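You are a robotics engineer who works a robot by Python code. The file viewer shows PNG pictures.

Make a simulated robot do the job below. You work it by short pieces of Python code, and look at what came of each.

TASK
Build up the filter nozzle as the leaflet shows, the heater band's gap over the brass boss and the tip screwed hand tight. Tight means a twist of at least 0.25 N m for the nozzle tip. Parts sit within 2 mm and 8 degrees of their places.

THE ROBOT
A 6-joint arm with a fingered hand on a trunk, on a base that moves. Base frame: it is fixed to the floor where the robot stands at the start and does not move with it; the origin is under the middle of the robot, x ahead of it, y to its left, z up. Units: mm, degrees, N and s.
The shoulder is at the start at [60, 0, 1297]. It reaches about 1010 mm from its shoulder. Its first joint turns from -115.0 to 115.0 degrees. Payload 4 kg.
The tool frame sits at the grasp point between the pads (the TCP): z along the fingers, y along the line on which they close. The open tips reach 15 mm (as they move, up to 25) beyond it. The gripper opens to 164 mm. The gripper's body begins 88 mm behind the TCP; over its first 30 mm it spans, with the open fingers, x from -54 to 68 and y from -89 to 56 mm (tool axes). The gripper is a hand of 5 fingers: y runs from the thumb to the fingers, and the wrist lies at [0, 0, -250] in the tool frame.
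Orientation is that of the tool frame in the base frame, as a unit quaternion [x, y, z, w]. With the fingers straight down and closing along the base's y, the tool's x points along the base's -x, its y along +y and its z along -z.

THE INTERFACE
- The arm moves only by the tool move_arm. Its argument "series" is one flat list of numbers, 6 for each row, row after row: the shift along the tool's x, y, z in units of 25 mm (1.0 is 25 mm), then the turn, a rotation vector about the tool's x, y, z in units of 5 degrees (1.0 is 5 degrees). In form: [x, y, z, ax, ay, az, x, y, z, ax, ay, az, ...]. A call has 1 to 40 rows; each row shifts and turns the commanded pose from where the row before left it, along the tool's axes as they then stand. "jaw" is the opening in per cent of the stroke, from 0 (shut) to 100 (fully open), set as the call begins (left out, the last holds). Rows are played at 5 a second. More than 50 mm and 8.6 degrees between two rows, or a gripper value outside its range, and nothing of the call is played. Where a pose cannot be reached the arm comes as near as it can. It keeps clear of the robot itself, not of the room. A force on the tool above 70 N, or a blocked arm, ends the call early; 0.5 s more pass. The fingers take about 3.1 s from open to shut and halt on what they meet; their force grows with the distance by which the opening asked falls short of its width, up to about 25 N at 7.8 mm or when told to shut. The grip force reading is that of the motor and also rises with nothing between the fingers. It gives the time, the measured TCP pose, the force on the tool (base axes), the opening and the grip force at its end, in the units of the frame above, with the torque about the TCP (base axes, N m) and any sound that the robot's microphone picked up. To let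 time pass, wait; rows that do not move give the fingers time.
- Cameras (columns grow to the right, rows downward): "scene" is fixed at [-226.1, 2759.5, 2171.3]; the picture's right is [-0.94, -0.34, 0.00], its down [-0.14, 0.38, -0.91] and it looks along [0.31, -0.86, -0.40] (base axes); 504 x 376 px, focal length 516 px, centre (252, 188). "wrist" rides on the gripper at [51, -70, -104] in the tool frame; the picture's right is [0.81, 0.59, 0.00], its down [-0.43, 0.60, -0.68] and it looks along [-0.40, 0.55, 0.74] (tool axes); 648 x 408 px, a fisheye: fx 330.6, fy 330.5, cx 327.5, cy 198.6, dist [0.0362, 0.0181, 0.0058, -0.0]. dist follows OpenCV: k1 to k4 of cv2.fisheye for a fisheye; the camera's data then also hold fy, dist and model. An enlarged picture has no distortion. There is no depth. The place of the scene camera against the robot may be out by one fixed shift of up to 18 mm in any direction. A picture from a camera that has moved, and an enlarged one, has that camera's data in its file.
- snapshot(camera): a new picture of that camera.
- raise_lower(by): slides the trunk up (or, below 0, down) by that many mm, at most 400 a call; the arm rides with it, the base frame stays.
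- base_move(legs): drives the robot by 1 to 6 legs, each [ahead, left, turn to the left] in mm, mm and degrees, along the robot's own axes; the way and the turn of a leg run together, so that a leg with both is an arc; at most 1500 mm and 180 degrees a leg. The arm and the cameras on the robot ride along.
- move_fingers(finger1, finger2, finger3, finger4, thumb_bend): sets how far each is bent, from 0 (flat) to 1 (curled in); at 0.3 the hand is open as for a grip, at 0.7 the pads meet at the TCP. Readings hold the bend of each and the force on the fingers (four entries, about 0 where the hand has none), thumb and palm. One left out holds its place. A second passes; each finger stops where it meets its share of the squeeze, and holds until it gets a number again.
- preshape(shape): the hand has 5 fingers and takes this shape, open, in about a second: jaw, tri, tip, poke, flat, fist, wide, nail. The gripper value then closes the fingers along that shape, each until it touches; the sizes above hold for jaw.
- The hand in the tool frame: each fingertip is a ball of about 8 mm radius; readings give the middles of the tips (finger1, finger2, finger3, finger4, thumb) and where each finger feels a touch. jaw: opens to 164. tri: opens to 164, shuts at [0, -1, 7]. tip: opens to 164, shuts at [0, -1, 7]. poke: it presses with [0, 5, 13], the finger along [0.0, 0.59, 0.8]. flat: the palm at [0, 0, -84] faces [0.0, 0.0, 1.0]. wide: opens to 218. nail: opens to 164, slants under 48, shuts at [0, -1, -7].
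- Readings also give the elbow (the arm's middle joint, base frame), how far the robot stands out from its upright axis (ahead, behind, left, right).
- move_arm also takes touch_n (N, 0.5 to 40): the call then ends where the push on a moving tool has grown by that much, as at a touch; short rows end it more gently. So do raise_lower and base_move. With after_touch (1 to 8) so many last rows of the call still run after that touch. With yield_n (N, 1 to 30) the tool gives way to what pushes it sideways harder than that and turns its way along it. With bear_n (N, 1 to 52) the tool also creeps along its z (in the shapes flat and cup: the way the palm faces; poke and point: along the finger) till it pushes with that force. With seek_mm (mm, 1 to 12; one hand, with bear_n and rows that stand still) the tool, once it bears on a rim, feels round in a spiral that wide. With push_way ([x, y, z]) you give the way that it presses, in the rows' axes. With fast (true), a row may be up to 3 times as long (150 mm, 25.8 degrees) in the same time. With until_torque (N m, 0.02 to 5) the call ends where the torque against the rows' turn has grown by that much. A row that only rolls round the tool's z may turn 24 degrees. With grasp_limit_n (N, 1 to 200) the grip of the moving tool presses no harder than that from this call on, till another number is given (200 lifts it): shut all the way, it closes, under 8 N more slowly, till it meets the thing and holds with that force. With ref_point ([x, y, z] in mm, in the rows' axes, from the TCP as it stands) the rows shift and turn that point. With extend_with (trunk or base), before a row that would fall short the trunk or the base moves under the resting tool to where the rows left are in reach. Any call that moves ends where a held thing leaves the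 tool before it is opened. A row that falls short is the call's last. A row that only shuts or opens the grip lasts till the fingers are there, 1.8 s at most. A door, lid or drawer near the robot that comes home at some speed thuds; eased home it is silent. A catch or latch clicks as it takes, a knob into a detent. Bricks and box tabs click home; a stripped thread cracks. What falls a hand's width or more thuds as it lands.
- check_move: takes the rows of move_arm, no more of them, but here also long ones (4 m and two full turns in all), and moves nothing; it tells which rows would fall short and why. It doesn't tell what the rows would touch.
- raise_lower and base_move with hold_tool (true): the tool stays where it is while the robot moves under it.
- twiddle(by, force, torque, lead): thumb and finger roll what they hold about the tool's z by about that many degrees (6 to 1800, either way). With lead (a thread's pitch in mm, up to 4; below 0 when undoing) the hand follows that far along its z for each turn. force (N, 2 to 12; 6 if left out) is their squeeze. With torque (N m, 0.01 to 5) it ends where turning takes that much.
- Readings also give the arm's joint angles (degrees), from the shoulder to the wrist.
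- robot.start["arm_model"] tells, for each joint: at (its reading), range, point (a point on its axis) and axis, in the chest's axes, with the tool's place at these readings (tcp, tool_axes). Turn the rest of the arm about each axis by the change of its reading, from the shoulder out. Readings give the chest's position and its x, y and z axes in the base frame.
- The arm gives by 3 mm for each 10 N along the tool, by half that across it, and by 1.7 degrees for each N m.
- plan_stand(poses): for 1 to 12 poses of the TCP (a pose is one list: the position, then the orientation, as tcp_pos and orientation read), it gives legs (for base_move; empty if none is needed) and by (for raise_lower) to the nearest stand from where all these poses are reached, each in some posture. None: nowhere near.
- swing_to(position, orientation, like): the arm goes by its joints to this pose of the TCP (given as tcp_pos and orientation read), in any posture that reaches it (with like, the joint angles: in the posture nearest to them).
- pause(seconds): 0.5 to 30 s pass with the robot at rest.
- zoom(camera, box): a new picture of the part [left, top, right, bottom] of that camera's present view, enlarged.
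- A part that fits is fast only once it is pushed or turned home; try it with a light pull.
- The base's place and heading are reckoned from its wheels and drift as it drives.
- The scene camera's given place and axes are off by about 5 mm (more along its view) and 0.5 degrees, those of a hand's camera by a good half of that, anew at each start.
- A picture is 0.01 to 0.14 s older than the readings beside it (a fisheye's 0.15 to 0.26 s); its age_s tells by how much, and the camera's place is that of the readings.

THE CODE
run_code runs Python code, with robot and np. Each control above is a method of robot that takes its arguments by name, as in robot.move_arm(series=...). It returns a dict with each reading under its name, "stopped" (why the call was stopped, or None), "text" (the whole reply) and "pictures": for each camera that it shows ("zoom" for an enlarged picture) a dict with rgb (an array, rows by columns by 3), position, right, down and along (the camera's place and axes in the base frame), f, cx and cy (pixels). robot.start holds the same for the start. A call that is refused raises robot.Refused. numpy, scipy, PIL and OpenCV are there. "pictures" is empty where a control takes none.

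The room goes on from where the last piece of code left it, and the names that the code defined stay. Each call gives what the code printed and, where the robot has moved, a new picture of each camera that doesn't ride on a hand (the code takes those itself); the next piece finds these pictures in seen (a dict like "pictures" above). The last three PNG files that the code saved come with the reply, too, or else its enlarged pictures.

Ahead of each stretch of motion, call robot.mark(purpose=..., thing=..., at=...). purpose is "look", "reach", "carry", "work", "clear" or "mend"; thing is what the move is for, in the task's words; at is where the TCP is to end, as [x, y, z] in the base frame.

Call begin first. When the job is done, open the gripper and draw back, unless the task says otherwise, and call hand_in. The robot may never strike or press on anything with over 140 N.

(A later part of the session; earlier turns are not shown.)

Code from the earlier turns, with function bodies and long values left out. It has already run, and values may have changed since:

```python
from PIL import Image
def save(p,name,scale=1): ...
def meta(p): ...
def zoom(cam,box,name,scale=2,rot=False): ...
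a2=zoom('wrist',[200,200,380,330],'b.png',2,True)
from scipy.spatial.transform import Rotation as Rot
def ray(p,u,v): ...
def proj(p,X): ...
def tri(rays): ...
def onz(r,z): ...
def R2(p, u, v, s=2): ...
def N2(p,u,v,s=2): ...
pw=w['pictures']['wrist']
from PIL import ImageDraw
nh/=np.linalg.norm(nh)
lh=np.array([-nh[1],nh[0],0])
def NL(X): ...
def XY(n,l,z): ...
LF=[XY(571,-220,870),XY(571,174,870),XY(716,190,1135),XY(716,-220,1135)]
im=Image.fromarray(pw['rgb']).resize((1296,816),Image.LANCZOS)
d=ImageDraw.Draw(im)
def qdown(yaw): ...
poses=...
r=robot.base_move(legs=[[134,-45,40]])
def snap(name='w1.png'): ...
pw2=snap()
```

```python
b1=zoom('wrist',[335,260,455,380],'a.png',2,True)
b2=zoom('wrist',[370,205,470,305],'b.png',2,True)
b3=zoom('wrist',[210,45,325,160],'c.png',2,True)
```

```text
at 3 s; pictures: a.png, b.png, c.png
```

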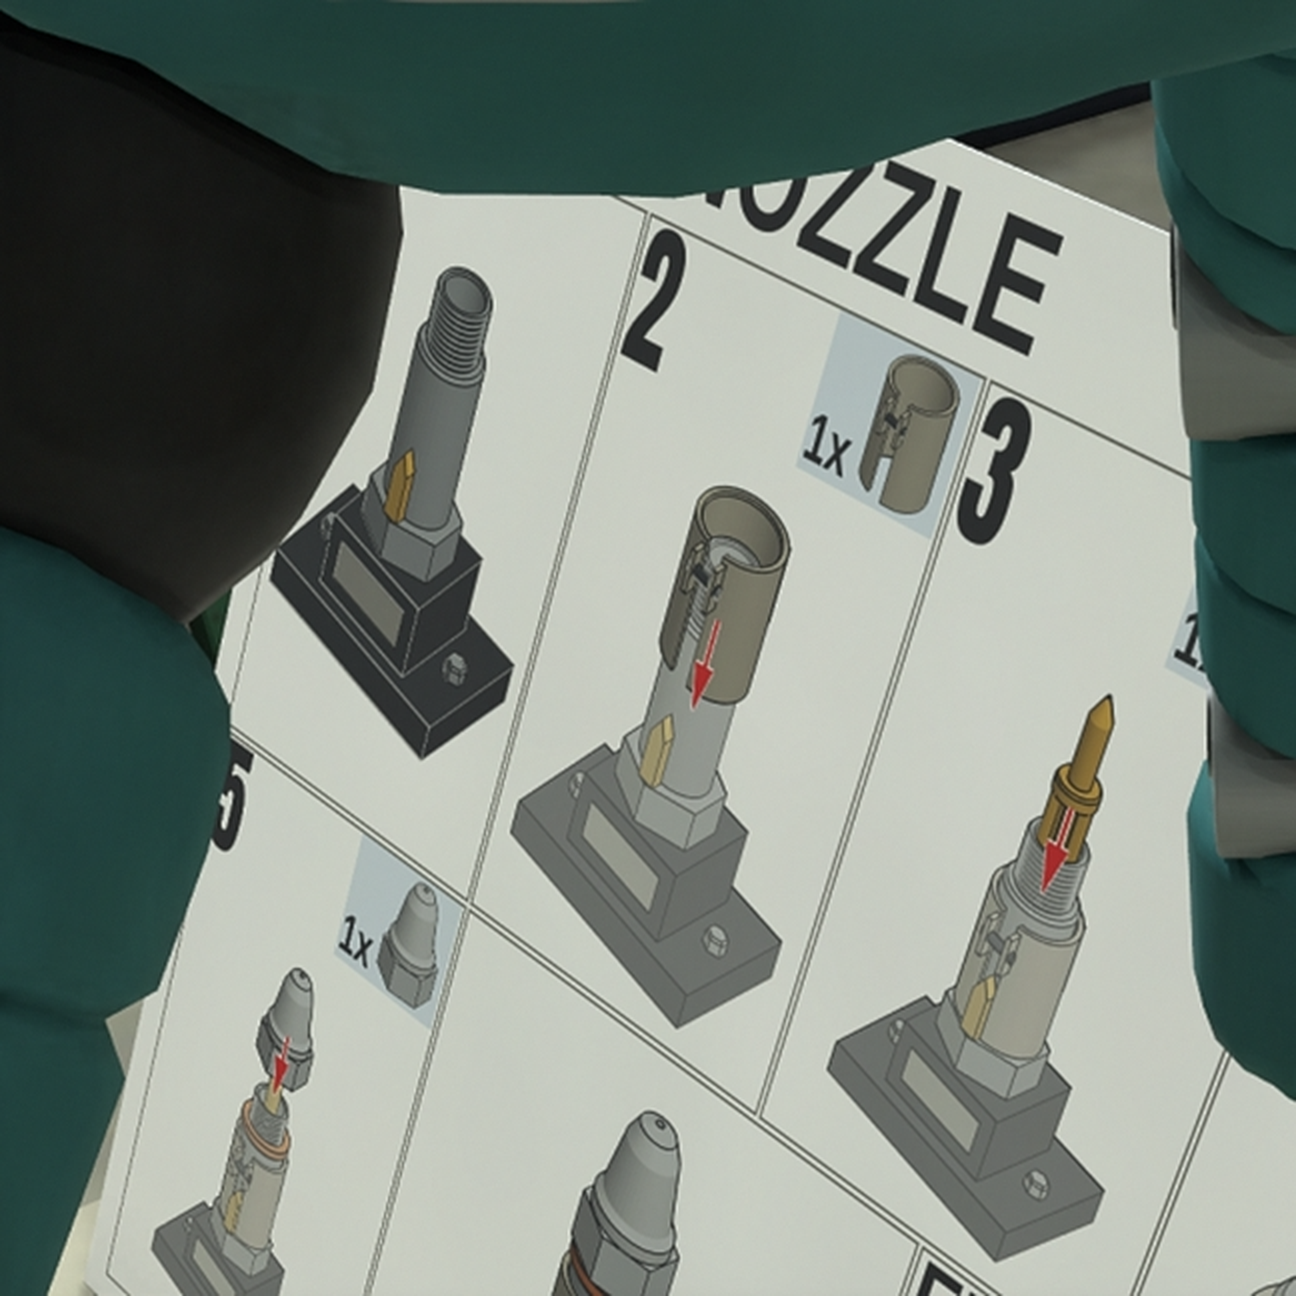

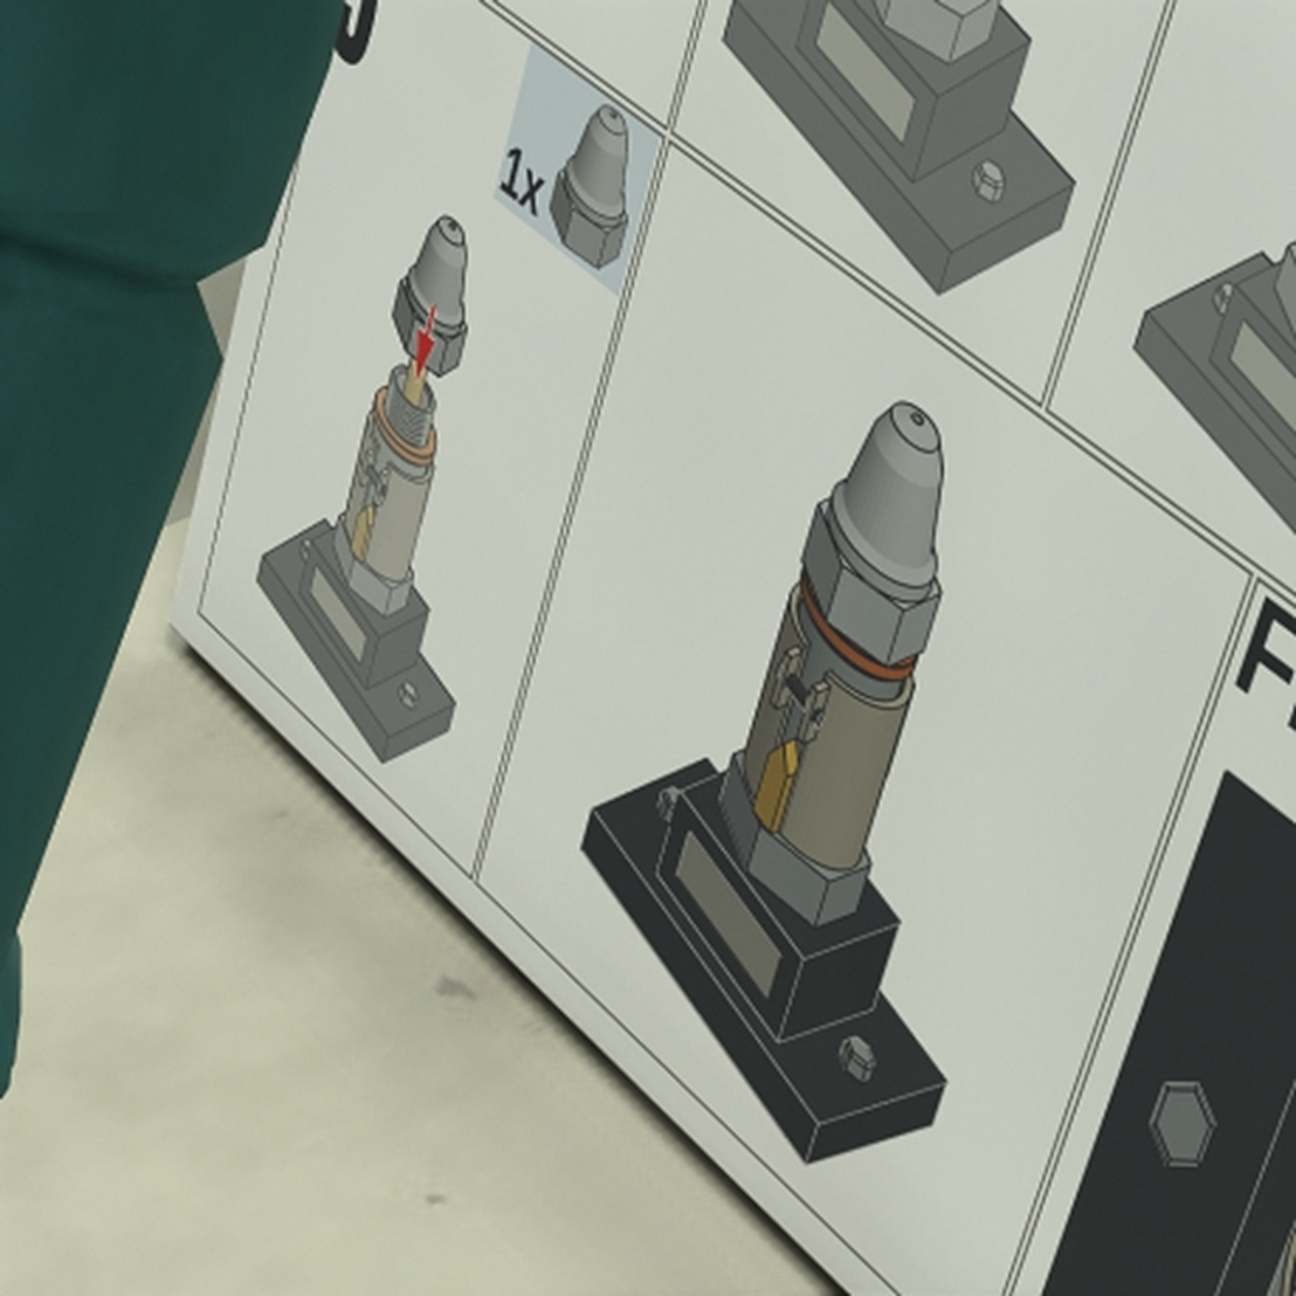

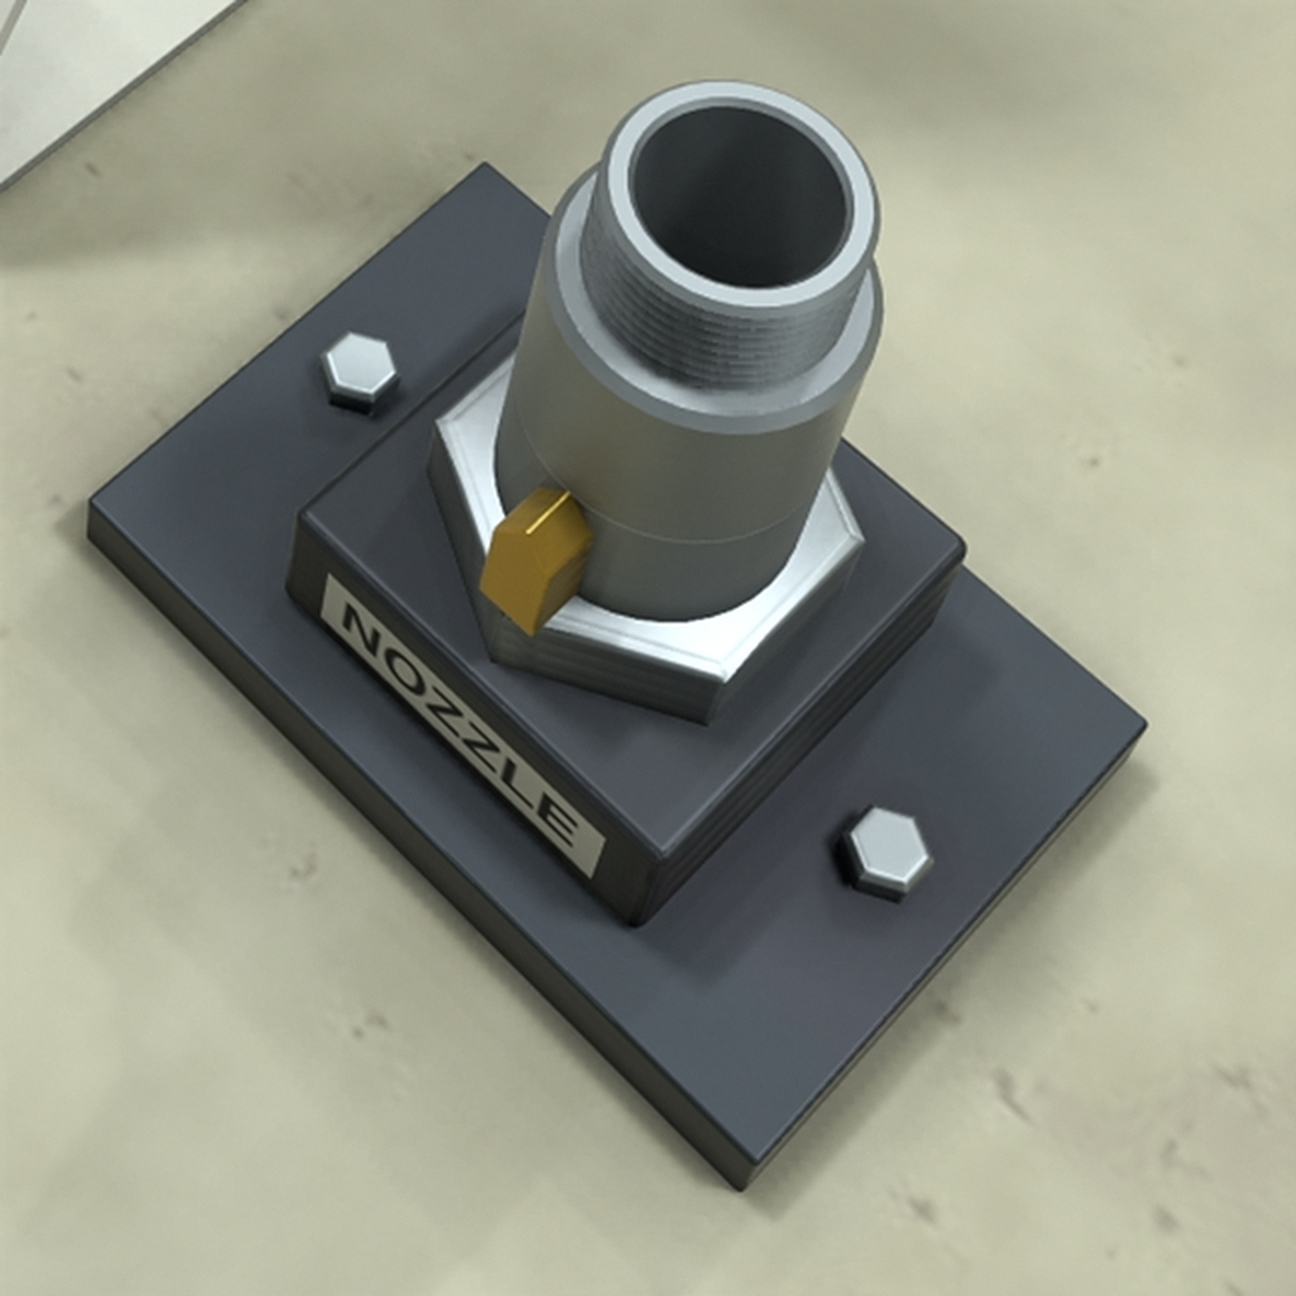

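```python
pairs=dict(plFL=((87,735),(90,500)),plFR=((463,771),(755,1160)),plBR=((493,617),(1147,723)),plBL=((141,587),(486,162)),plFRb=((463,798),(742,1190)),
 boltL=((151,647),(359,364)),boltR=((440,674),(888,846)),blkFL=((178,657),(301,510)),blkFR=((380,678),(664,853)),bossTip=((277,556),(527,532)),hexFR=((364,607),(726,677)))
for k,(p,q) in pairs.items():
    X,e=tri([R2(a2,*p),R2(b3,*q)]); print(k,X,NL(X),e)
b4=zoom('wrist',[50,25,110,75],'a.png',2,True)
b5=zoom('wrist',[235,130,345,340],'b.png',2,True)
```

```text
plFL [585.  204.7 883.2] [ 556.9 -272.1  883.2] [2.0, 2.0]
plFR [667.9 124.  881.6] [ 557.7 -387.8  881.6] [1.9, 1.9]
plBR [724.9 181.6 881.7] [ 638.8 -387.8  881.7] [1.7, 1.7]
plBL [641.9 263.8 882. ] [ 638.9 -271.   882. ] [1.5, 1.5]
plFRb [668.  123.6 871.5] [ 557.6 -388.1  871.5] [1.8, 1.8]
boltL [621.7 225.  888.6] [ 597.1 -283.9  888.6] [1.7, 1.7]
boltR [687.3 160.9 887.2] [ 597.7 -375.6  887.2] [1.8, 1.8]
blkFL [612.1 192.4 907.3] [ 567.2 -300.   907.3] [1.9, 1.9]
blkFR [656.  150.8 905. ] [ 568.5 -360.5  905. ] [2.3, 2.3]
bossTip [635.8 172.5 943.3] [ 569.7 -330.8  943.3] [1.8, 1.8]
hexFR [662.7 167.7 918. ] [ 585.2 -353.4  918. ] [2.0, 2.0]
at 3 s; pictures: a.png, b.png
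```

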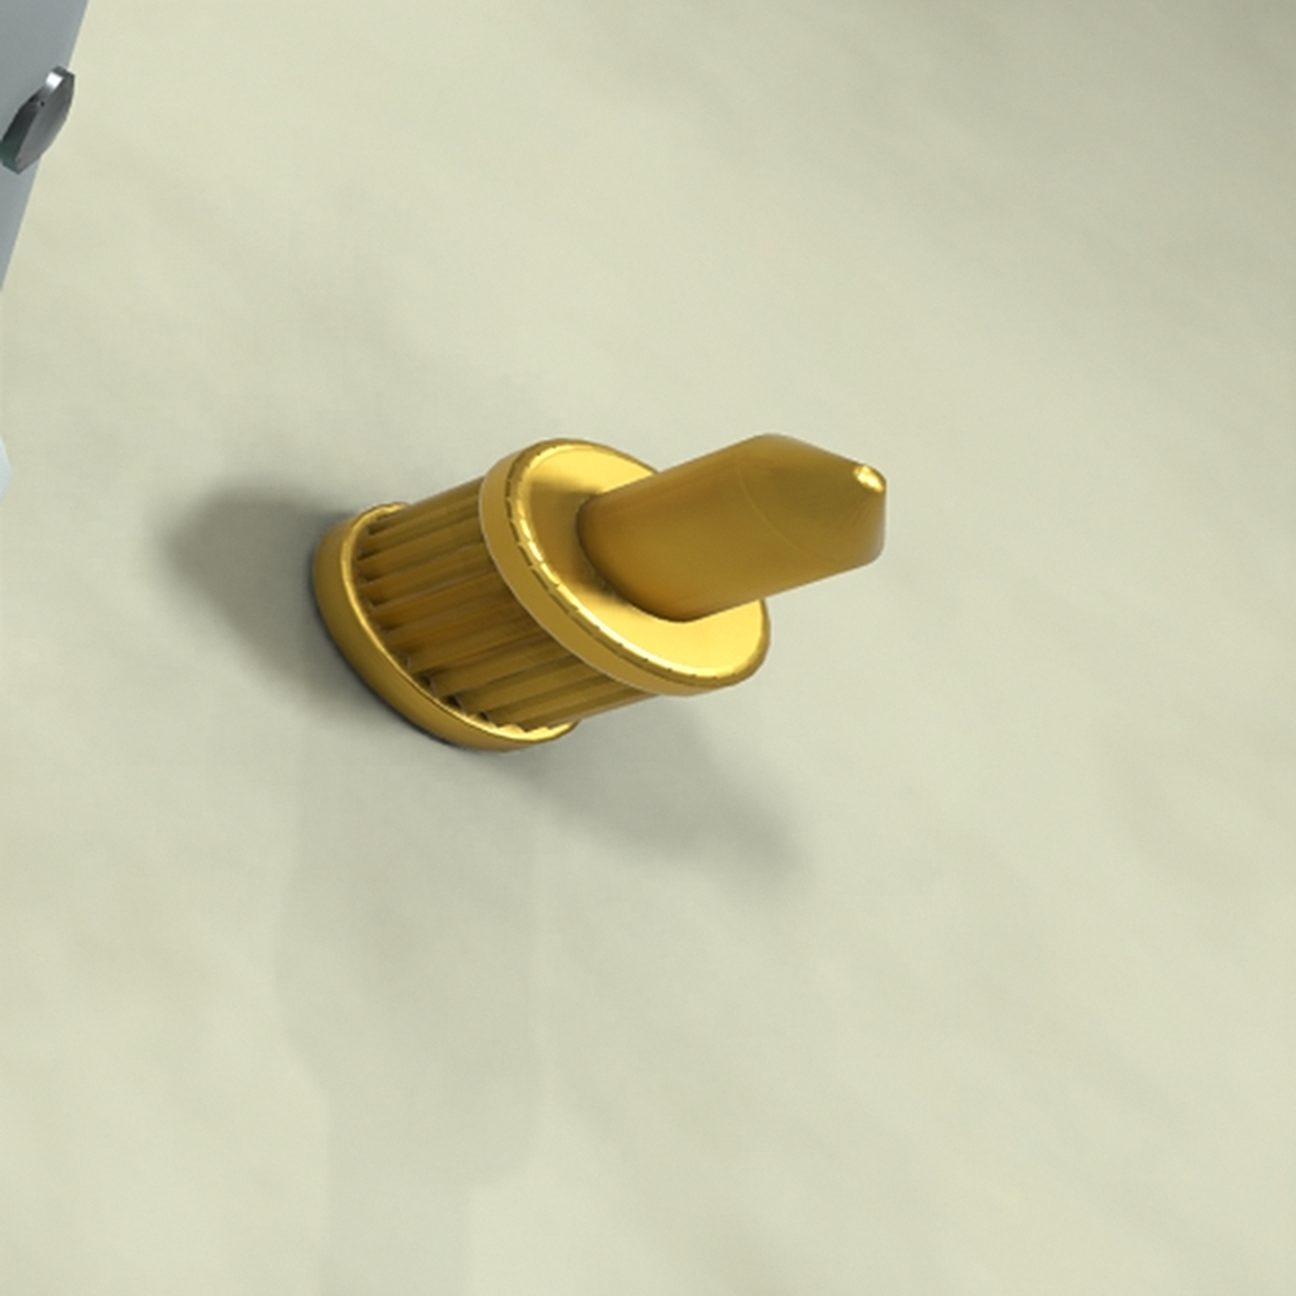

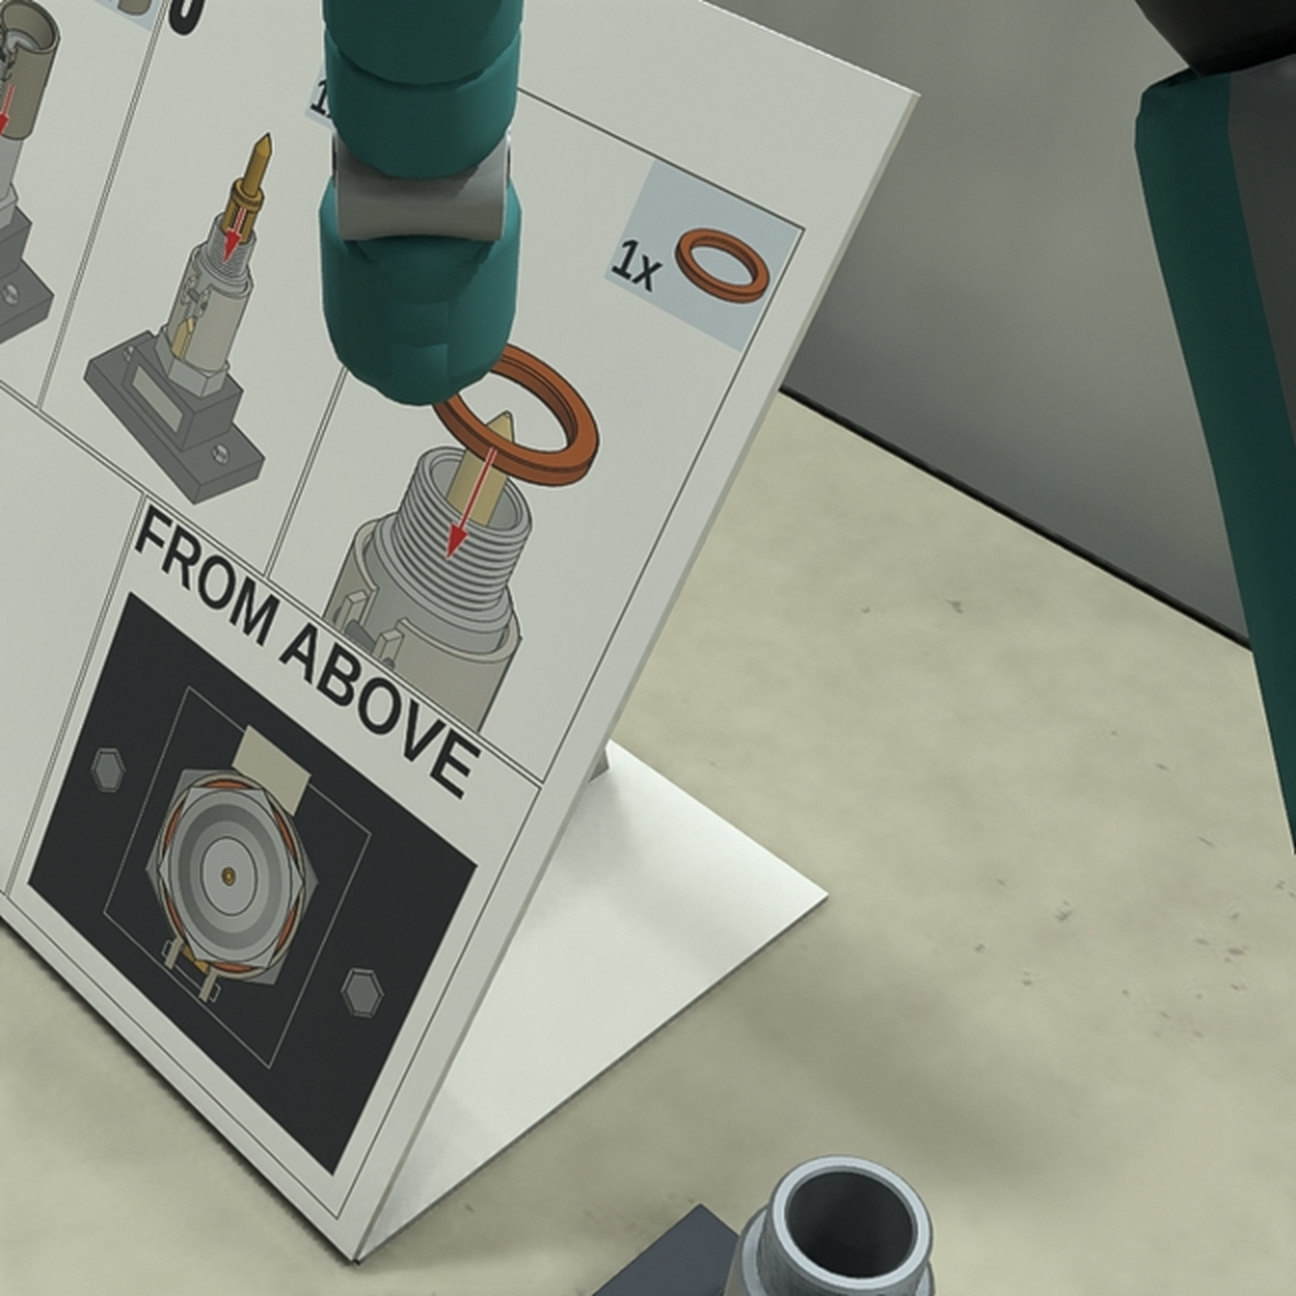

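```python
r=robot.base_move(legs=[[125,-94,6]]); print(r['text'])
pw3=snap()
```

```text
time_s: 5.0
tcp_pos: [719.7, 136.2, 1189.1]
orientation: [-0.384, 0.923, 0.0, -0.001]
ft_force: [0.1, -0.5, 0.0]
ft_torque: [0.01, 0.0, 0.02]
finger_gap: 163.9
gripper_force: 0.1
shape: tip
bend: [0.0, 0.3, 0.3, 0.0, 0.3]
finger forces: [0.1, 0.0, 0.0, 0.0, 0.0, 0.0]
fingertips: [[113.2, -36.0, -10.7], [53.3, 73.3, 6.9], [-53.1, 73.0, 7.3], [-113.2, -36.7, -11.2], [0.2, -90.5, 6.3]]
joint angles: [33.5, 0.8, 0.0, 125.8, -0.1, 53.4, -123.5]
elbow: [380.1, 64.3, 1646.6]
trunk travel left (down, up): [-825.0, 165.0]
robot x, y, heading: [294.1, 13.8, 45.1]
stands out: [513.0, 327.0, 308.0, 316.0]
chest position: [294.6, 14.0, 1296.6]
chest axes: [[0.7045, 0.7097, -0.001], [-0.7097, 0.7045, 0.0], [0.0007, 0.0007, 1.0]]
at 5 s; pictures: scene, w1.png
```

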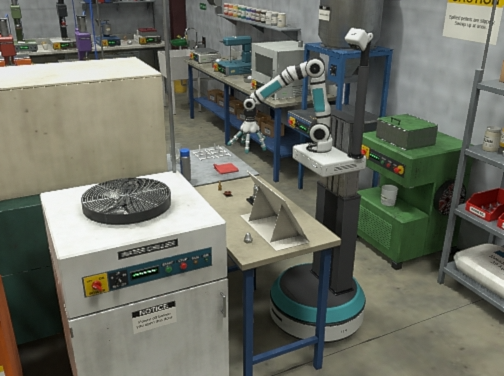

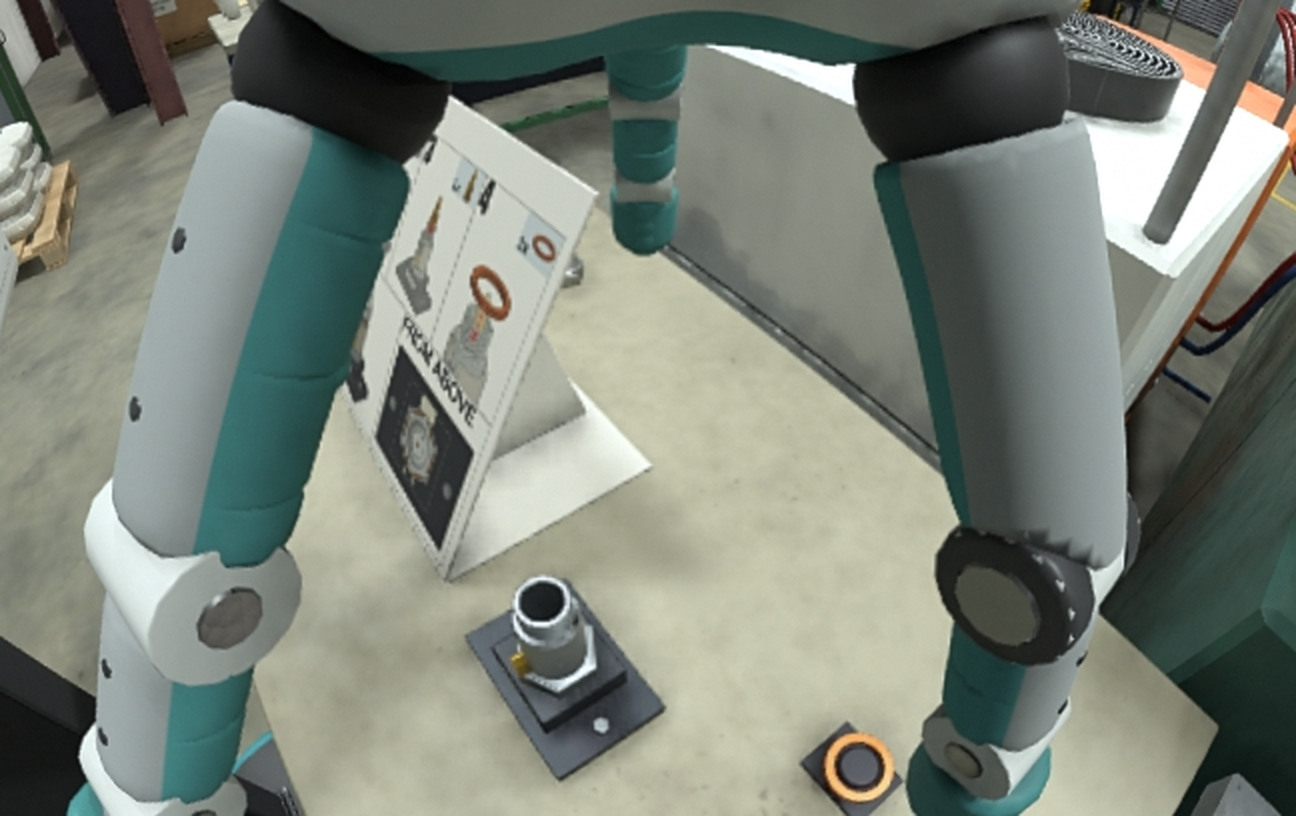

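```python
c1=zoom('wrist',[310,15,420,125],'a.png',2,True)
c2=zoom('wrist',[192,0,252,50],'b.png',2,True)
c3=zoom('wrist',[300,110,440,330],'c.png',2,True)
print(meta(c1))
```

```text
{'position': array([ 735.9,   51.5, 1293.3]), 'right': array([-1. , -0.2,  0. ]), 'down': array([-0.1,  0.7,  0.7]), 'along': array([-0.1,  0.7, -0.7]), 'f': 1617.0, 'cx': 115.4, 'cy': 1013.4, 'age_s': 0.191}
at 5 s; pictures: a.png, b.png, c.png
```

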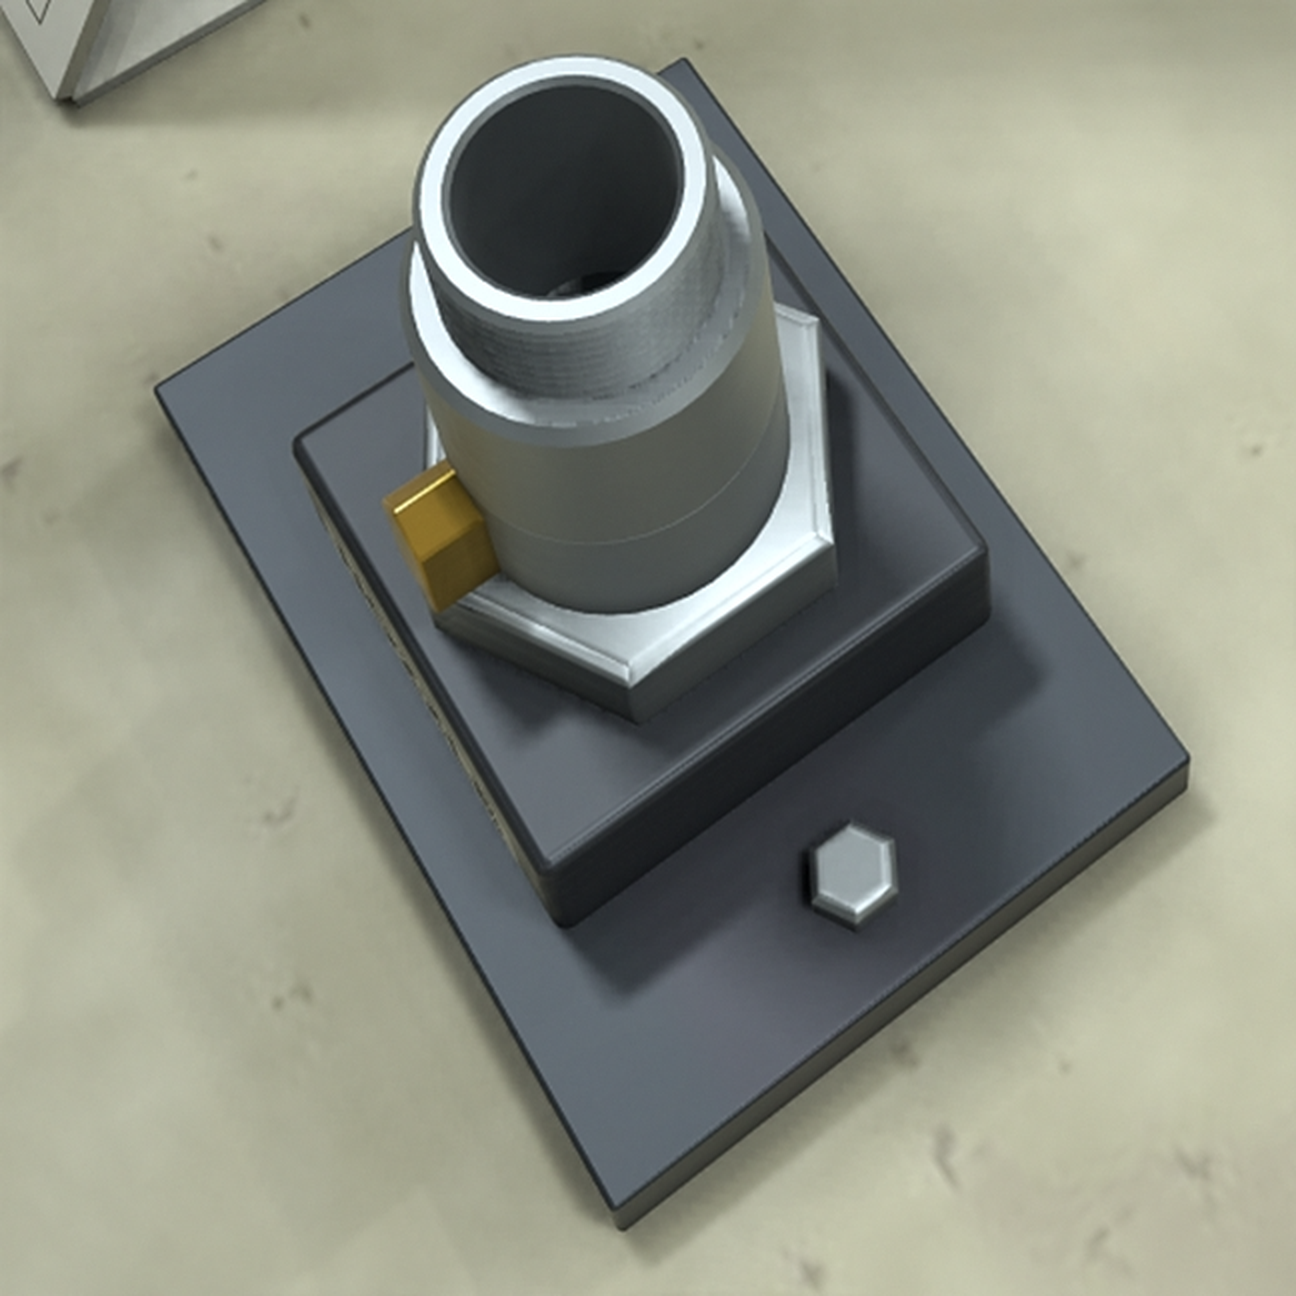

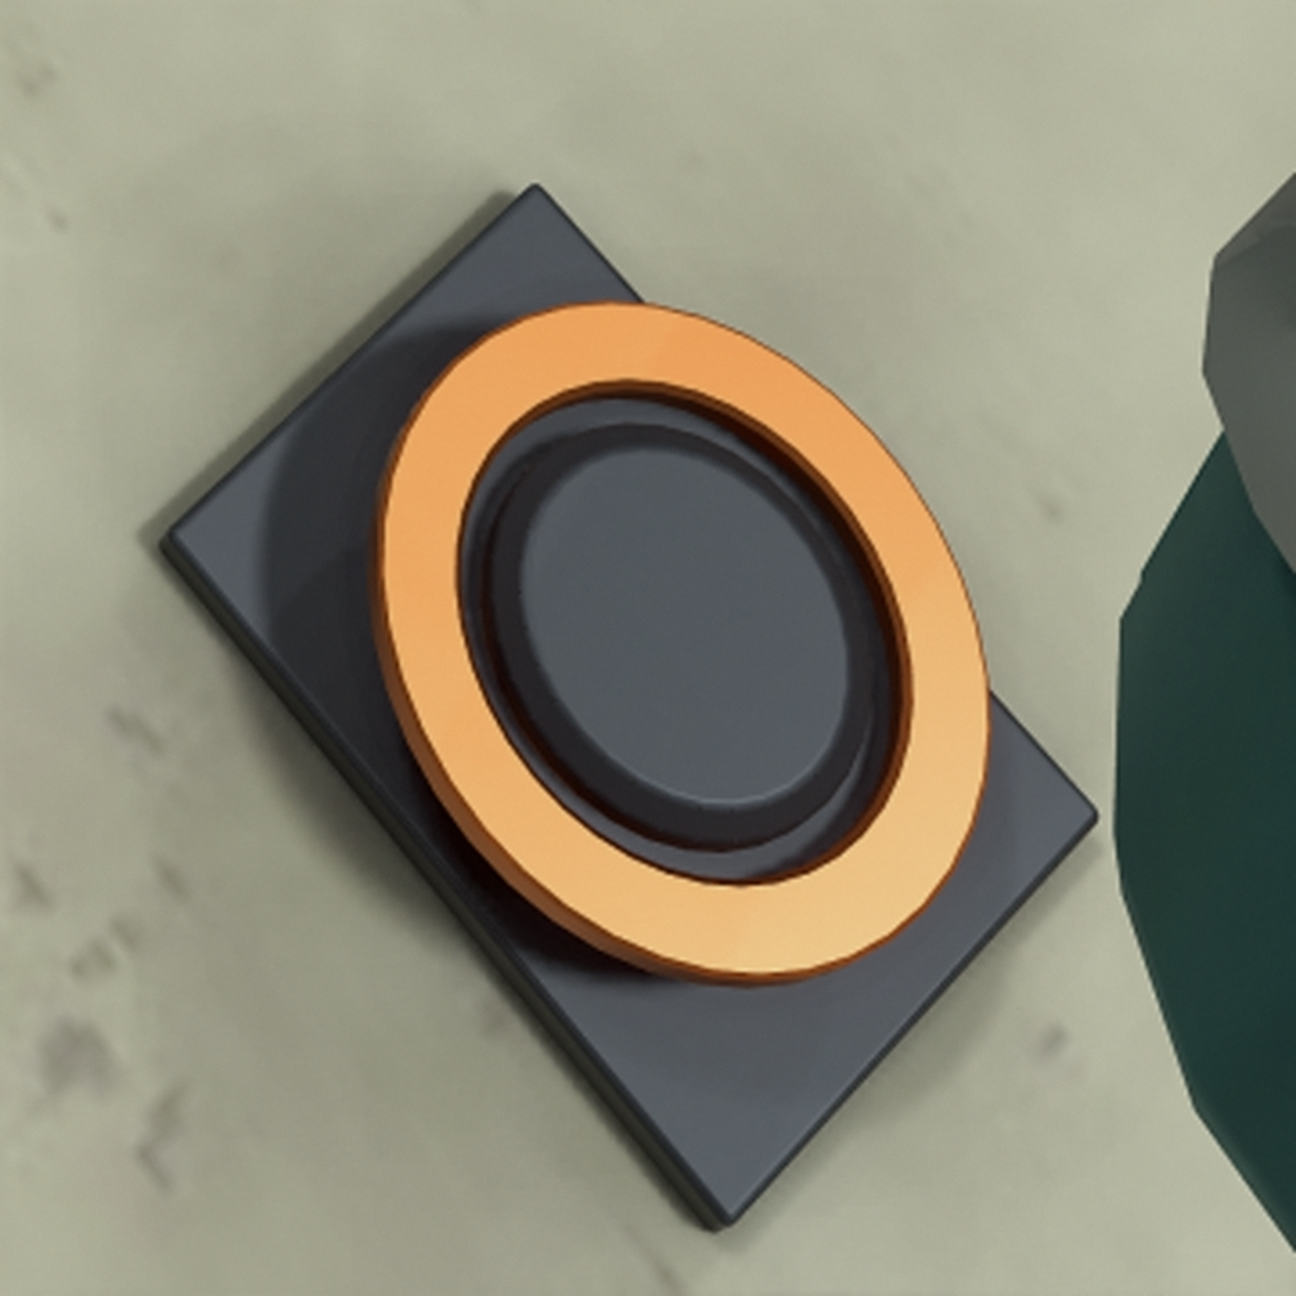

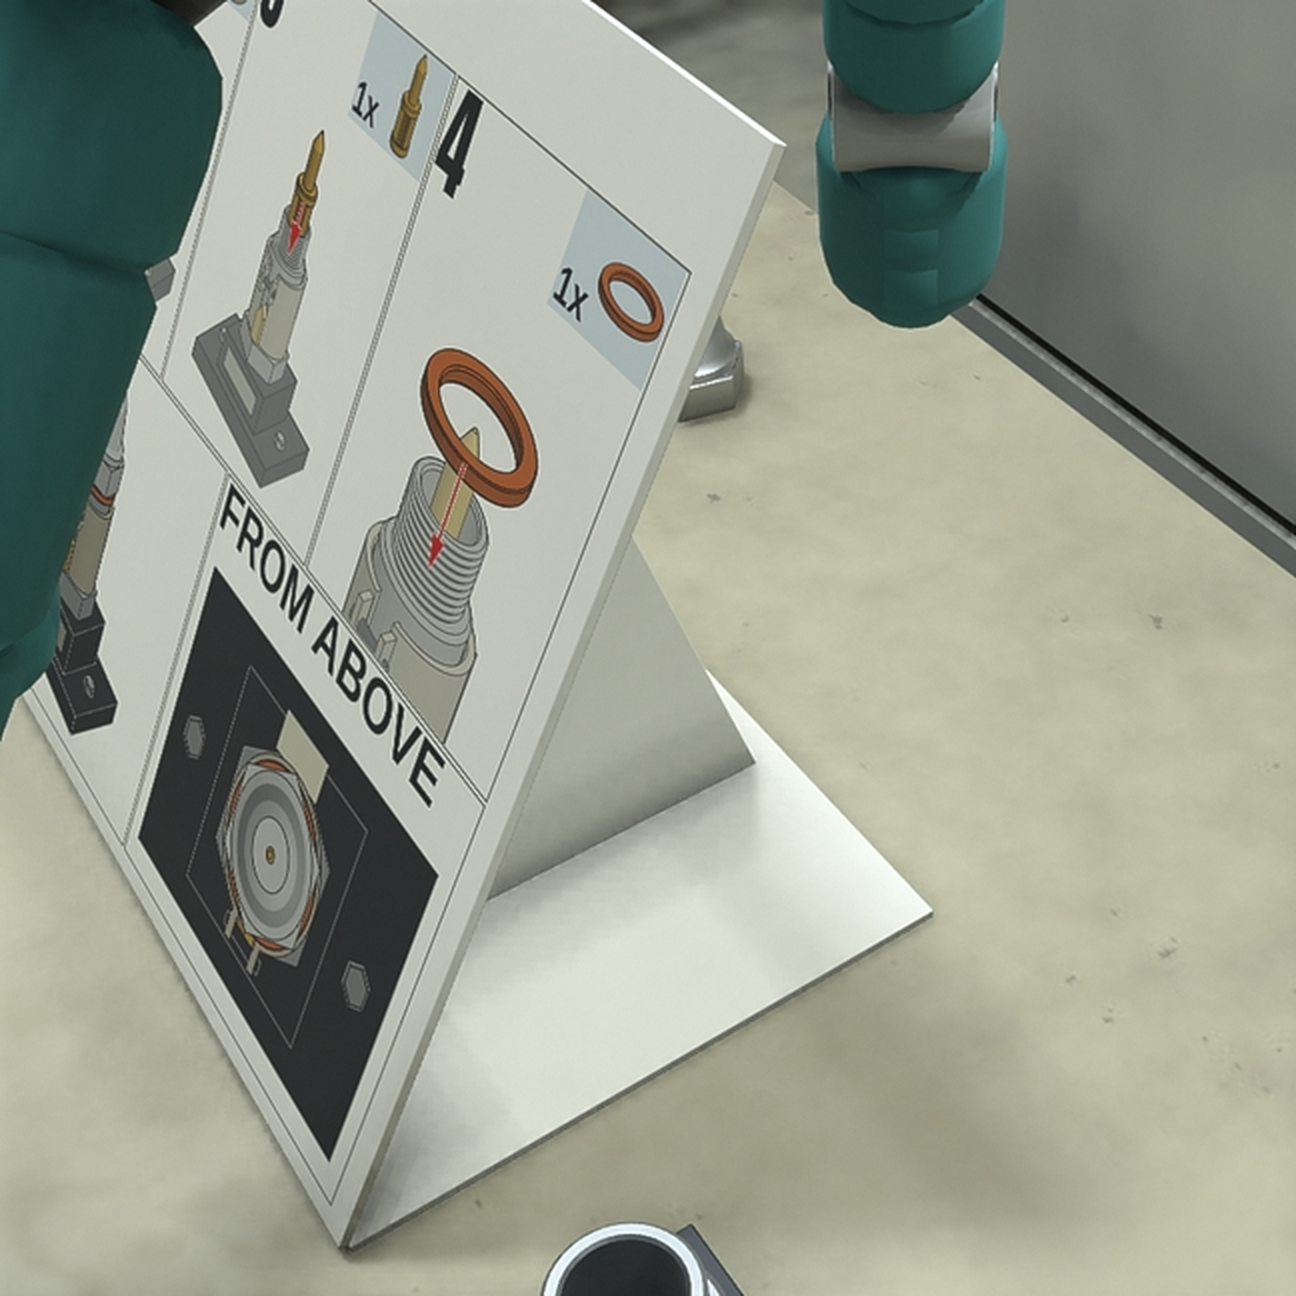

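```python
obs=dict(plFL=((87,735),(90,500),(156,388)),plFR=((463,771),(755,1160),(618,1210)),plBR=((493,617),(1147,723),(1189,757)),plBL=((141,587),(486,162),(685,59)),plFRb=((463,798),(742,1190),(622,1230)),
 boltR=((440,674),(888,846),(854,868)),blkFL=((178,657),(301,510),(294,444)),blkFR=((380,678),(664,853),(548,870)),bossTip=((277,556),(527,532),(394,513)),hexFR=((364,607),(726,677),(631,682)))
for k,(p,q,s) in obs.items():
    X,e=tri([R2(a2,*p),R2(b3,*q),R2(c1,*s)]); X2,e2=tri([R2(b3,*q),R2(c1,*s)]); print(k,NL(X),e,NL(X2),e2)
X,e=tri([R2(b3,741,196),R2(c1,566,188)]);print('top',X,NL(X),e)
print('leaflet TR',NL(tri([R2(b5,912,95),R2(c3,779,147)])[0]),'BR',NL(tri([R2(b5,352,1260),R2(c3,341,1245)])[0]),'foot',NL(tri([R2(b5,828,895),R2(c3,933,912)])[0]))
print('ring post',tri([R2(a2,833,510),R2(c2,686,625)]))
print('filter tip',tri([R2(a2,1127,391),R2(b4,868,477)]))
def circ(P):
    P=np.array(P)[:,:2]; A=np.c_[2*P,np.ones(len(P))]; s=np.linalg.lstsq(A,(P**2).sum(1),rcond=None)[0]; r=np.sqrt(s[2]+s[0]**2+s[1]**2)
    return s[:2],r,np.std(np.linalg.norm(P-s[:2],axis=1))
print('bore',circ([onz(R2(c1,*p),X[2]) for p in [(450,200),(680,175),(575,84),(555,296)]]))
print('top outer',circ([onz(R2(c1,*p),X[2]-1) for p in [(413,205),(717,175),(580,54),(555,330)]]))
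for z in (910,915,920):
  print('band top',z,circ([onz(R2(a2,*p),z) for p in [(721,860),(900,865),(808,803),(812,917)]]))
print('band bottom',circ([onz(R2(a2,*p),871) for p in [(704,975),(722,1005),(760,1026),(800,1031),(840,1024)]]))
print('ring',circ([onz(R2(c2,*p),888) for p in [(384,560),(989,715),(610,303),(760,973)]]),circ([onz(R2(c2,*p),888) for p in [(457,570),(913,700),(625,379),(742,886)]]))
print('tip',onz(R2(c3,712,388),871))
```

```text
plFL [ 561.3 -270.5  878.3] [2.0, 3.4, 1.7] [ 563.3 -264.1  865.6] [0.5, 0.5]
plFR [ 561.8 -387.8  876.9] [1.7, 3.3, 1.8] [ 563.8 -385.2  864.1] [0.7, 0.7]
plBR [ 643.7 -387.7  877.2] [1.7, 2.9, 1.4] [ 647.6 -385.2  865.8] [0.5, 0.5]
plBL [ 643.7 -269.7  877.3] [1.4, 2.8, 1.5] [ 647.5 -264.4  866.4] [0.7, 0.7]
plFRb [ 561.4 -388.   867.1] [1.8, 3.0, 1.5] [ 563.2 -385.4  855.1] [0.5, 0.5]
boltR [ 602.6 -375.3  882.3] [1.8, 3.1, 1.6] [ 605.7 -372.3  869.9] [0.4, 0.4]
blkFL [ 571.6 -299.   902.5] [1.7, 3.3, 1.8] [ 573.9 -293.7  890.6] [0.9, 0.9]
blkFR [ 572.4 -360.1  900.9] [2.2, 3.3, 1.5] [ 574.5 -356.5  889.8] [0.8, 0.8]
bossTip [ 574.9 -329.9  938.1] [1.9, 3.5, 1.9] [ 577.5 -325.1  926.2] [0.5, 0.5]
hexFR [ 589.4 -352.8  913.9] [2.1, 3.0, 1.3] [ 591.8 -349.2  903.8] [0.5, 0.5]
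top [657.4 202.2 972.2] [ 606.  -325.3  972.2] [0.4, 0.4]
leaflet TR [ 725.5 -211.7 1121.2] BR [ 571.2 -211.5  859.2] foot [ 765.6 -212.2  857.2]
ring post (array([854.3, 156.2, 886.6]), [0.2, 0.2])
filter tip (array([922. , 102.6, 931.3]), [1.9, 1.9])
bore (array([657.5, 201.9]), np.float64(12.203234772823608), np.float64(0.02004630131943895))
top outer (array([657.2, 202.3]), np.float64(16.052221661370506), np.float64(0.1461795684249224))
band top 910 (array([698.3,   9.7]), np.float64(23.75143213526776), np.float64(0.13933219782287148))
band top 915 (array([693.5,   5.9]), np.float64(23.44095589819388), np.float64(0.13751086190367218))
band top 920 (array([688.8,   2. ]), np.float64(23.130479661115203), np.float64(0.13568952598440318))
band bottom (array([695.7,   7.9]), np.float64(23.574846439138362), np.float64(0.15557407103171483))
ring (array([853.5, 156.1]), np.float64(21.60889573875433), np.float64(0.02675600725498124)) (array([853.5, 156. ]), np.float64(16.32871169885172), np.float64(0.05486521021716281))
tip [565.5 630.  871. ]
at 5 s; pictures: none, as the robot has not moved
```

```python
from scipy.spatial.transform import Slerp
S={'r':r}
def cur():
    r=S['r']; return np.array(r['tcp_pos'],float),Rot.from_quat(r['orientation'])
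def yaw_of(R):
    x=R.as_matrix()[:,0]; return np.degrees(np.arctan2(-x[1],-x[0]))
def brief(r):
    R=Rot.from_quat(r['orientation']); zt=R.as_matrix()[:,2]
    print('t',r['time_s'],'tcp',r['tcp_pos'],'yaw %.1f'%yaw_of(R),'tilt (%.2f %.2f)'%tuple(np.degrees(zt[:2])),'F',r['ft_force'],'T',r['ft_torque'],'gap',r['finger_gap'],'grip',r['gripper_force'],'stopped',r['stopped'])
    print('   tips',[r['fingertips'][i] for i in (1,2,4)],'ff',r['finger forces'],'j',r['joint angles'])
def rows_from(poses,p0,R0):
    rows=[]
    for p,R in poses:
        rows+=list(R0.inv().apply(p-p0)/25)+list(np.degrees((R0.inv()*R).as_rotvec())/5); p0,R0=p,R
    return [float(x) for x in rows]
def path(way,vmax=35,wmax=7.5,nmin=2):
    # way: list of (pos,yaw or Rot); rounded corners, eased ends
    p0,R0=cur(); P=[p0]+[np.array(w[0],float) for w in way]; Rs=[R0]+[w[1] if isinstance(w[1],Rot) else qdown(w[1]) for w in way]
    L=[max(np.linalg.norm(P[i+1]-P[i])/vmax,np.degrees((Rs[i].inv()*Rs[i+1]).magnitude())/wmax,1e-3) for i in range(len(way))]
    T=np.r_[0,np.cumsum(L)]; sl=Slerp(T,Rot.concatenate(Rs)); P=np.array(P)
    n=max(nmin,int(np.ceil(T[-1]))+(2 if T[-1]>2 else 0))
    wts=np.ones(n)
    if n>=5: wts[0]=wts[-1]=0.35; wts[1]=wts[-2]=0.75
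    s=np.clip(np.cumsum(wts)/wts.sum()*T[-1],0,T[-1])
    f=lambda t:np.array([np.interp(t,T,P[:,k]) for k in range(3)])
    out=[]
    for t in s:
        h=min(1.2,t,T[-1]-t); out.append((np.mean([f(t+u*h) for u in np.linspace(-1,1,9)],0),sl(t)))
    return rows_from(out,p0,R0)
def mv(series,**kw):
    r=robot.move_arm(series=series,**kw); S['r']=r; brief(r); return r
def go(way,vmax=35,wmax=7.5,nmin=2,hold=0,**kw):
    return mv(path(way,vmax,wmax,nmin)+[0.]*6*hold,**kw)
def wz(box,name,rot=True):
    p=zoom('wrist',[int(b) for b in box],name,2,rot); p['state']=S['r']; return p
def around(X,half,name):
    p=robot.snapshot(camera='wrist')['pictures']['wrist']; u,v=proj(p,X)[0]
    u=np.clip(u,half,648-half); v=np.clip(v,half,408-half)
    return wz([u-half,v-half,u+half,v+half],name)
for k in ('plFL','plFR','plBR','plBL'): print(k,onz(R2(c1,*obs[k][2]),881)-onz(R2(a2,*obs[k][0]),881))
L=[onz(R2(a2,*p),914) for p in [(701,826),(729,805),(724,833),(755,812)]]
cB=circ([onz(R2(a2,*p),914) for p in [(721,860),(900,865),(808,803),(812,917)]])[0]
g=(L[0]+L[1])[:2]/2-cB; print(L,cB,np.degrees(np.arctan2(g[1],g[0])),np.linalg.norm(g))
robot.mark(purpose='reach',thing='heater band',at=[698,10,905])
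go([([709,73,1090],-8)],jaw=80)
pw4=snap()
```

```text
plFL [2.2 3.1 0. ]
plFR [3.5 3.1 0. ]
plBR [2.8 3.1 0. ]
plBL [3.4 2.6 0. ]
[array([680.2,  33.7, 914. ]), array([692.4,  35.9, 914. ]), array([683.2,  27.9, 914. ]), array([696. ,  29.5, 914. ])] [694.5   6.6] 106.21919200422799 29.348590314709686
t 7.4 tcp [709.6, 71.1, 1090.9] yaw -7.9 tilt (-0.11 0.12) F [-0.8, 1.2, 0.6] T [0.0, -0.02, -0.02] gap 129.1 grip 0.0 stopped None
   tips [[43.0, 58.5, 6.3], [-43.1, 58.7, 6.3], [-0.1, -73.3, 7.0]] ff [0.0, 0.0, 0.0, 0.0, 0.1, 0.0] j [42.9, 9.5, 0.0, 133.0, 0.0, 37.7, -79.6]
at 7 s; pictures: scene, w1.png
```

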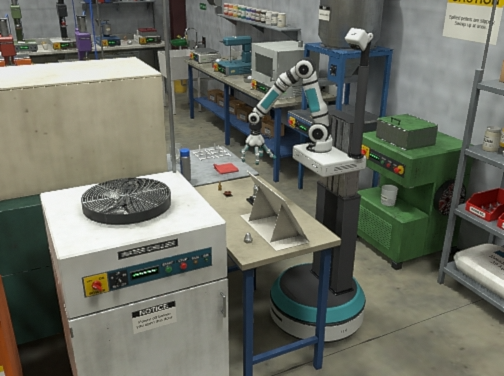

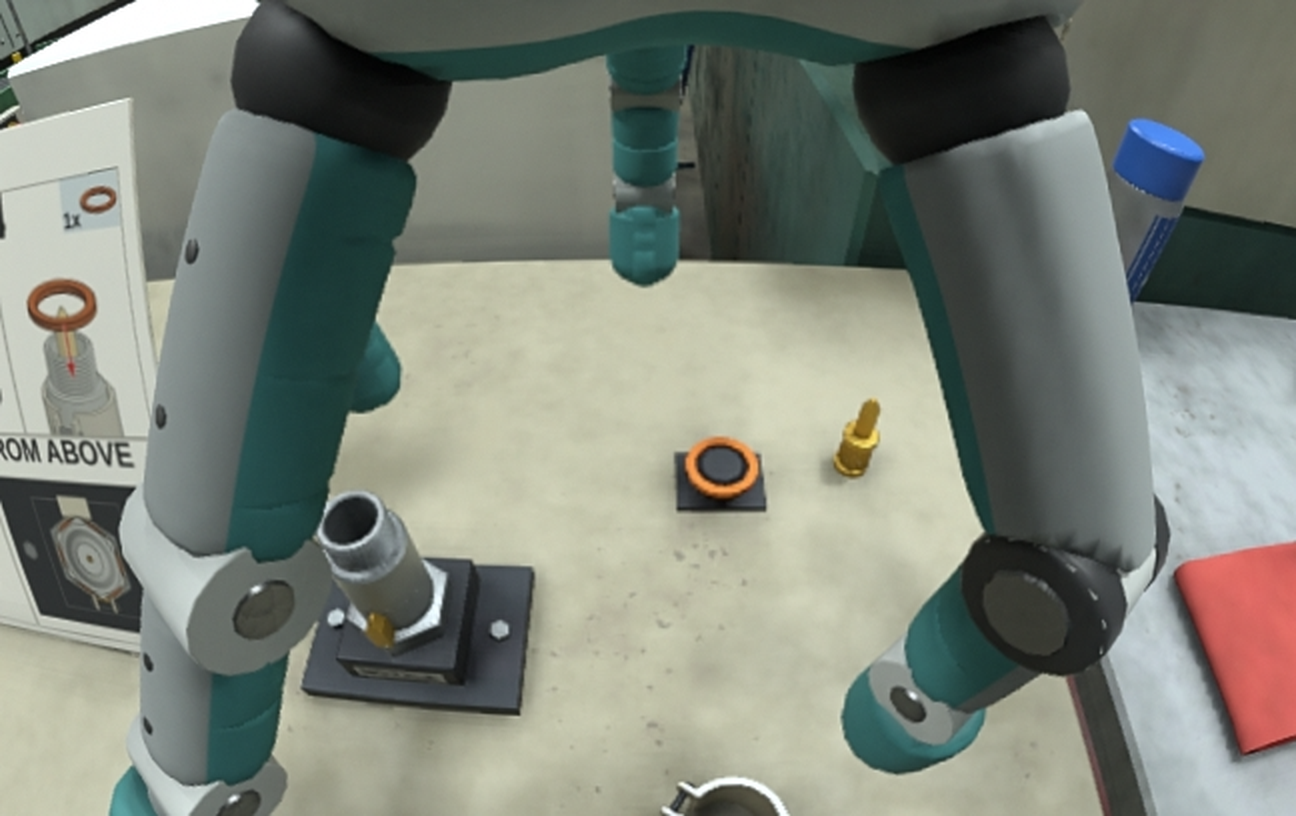

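```python
d1=wz([375,45,505,175],'a.png')
d2=wz([200,135,320,225],'b.png')
d3=wz([245,0,325,40],'c.png')
```

```text
at 7 s; pictures: a.png, b.png, c.png
```

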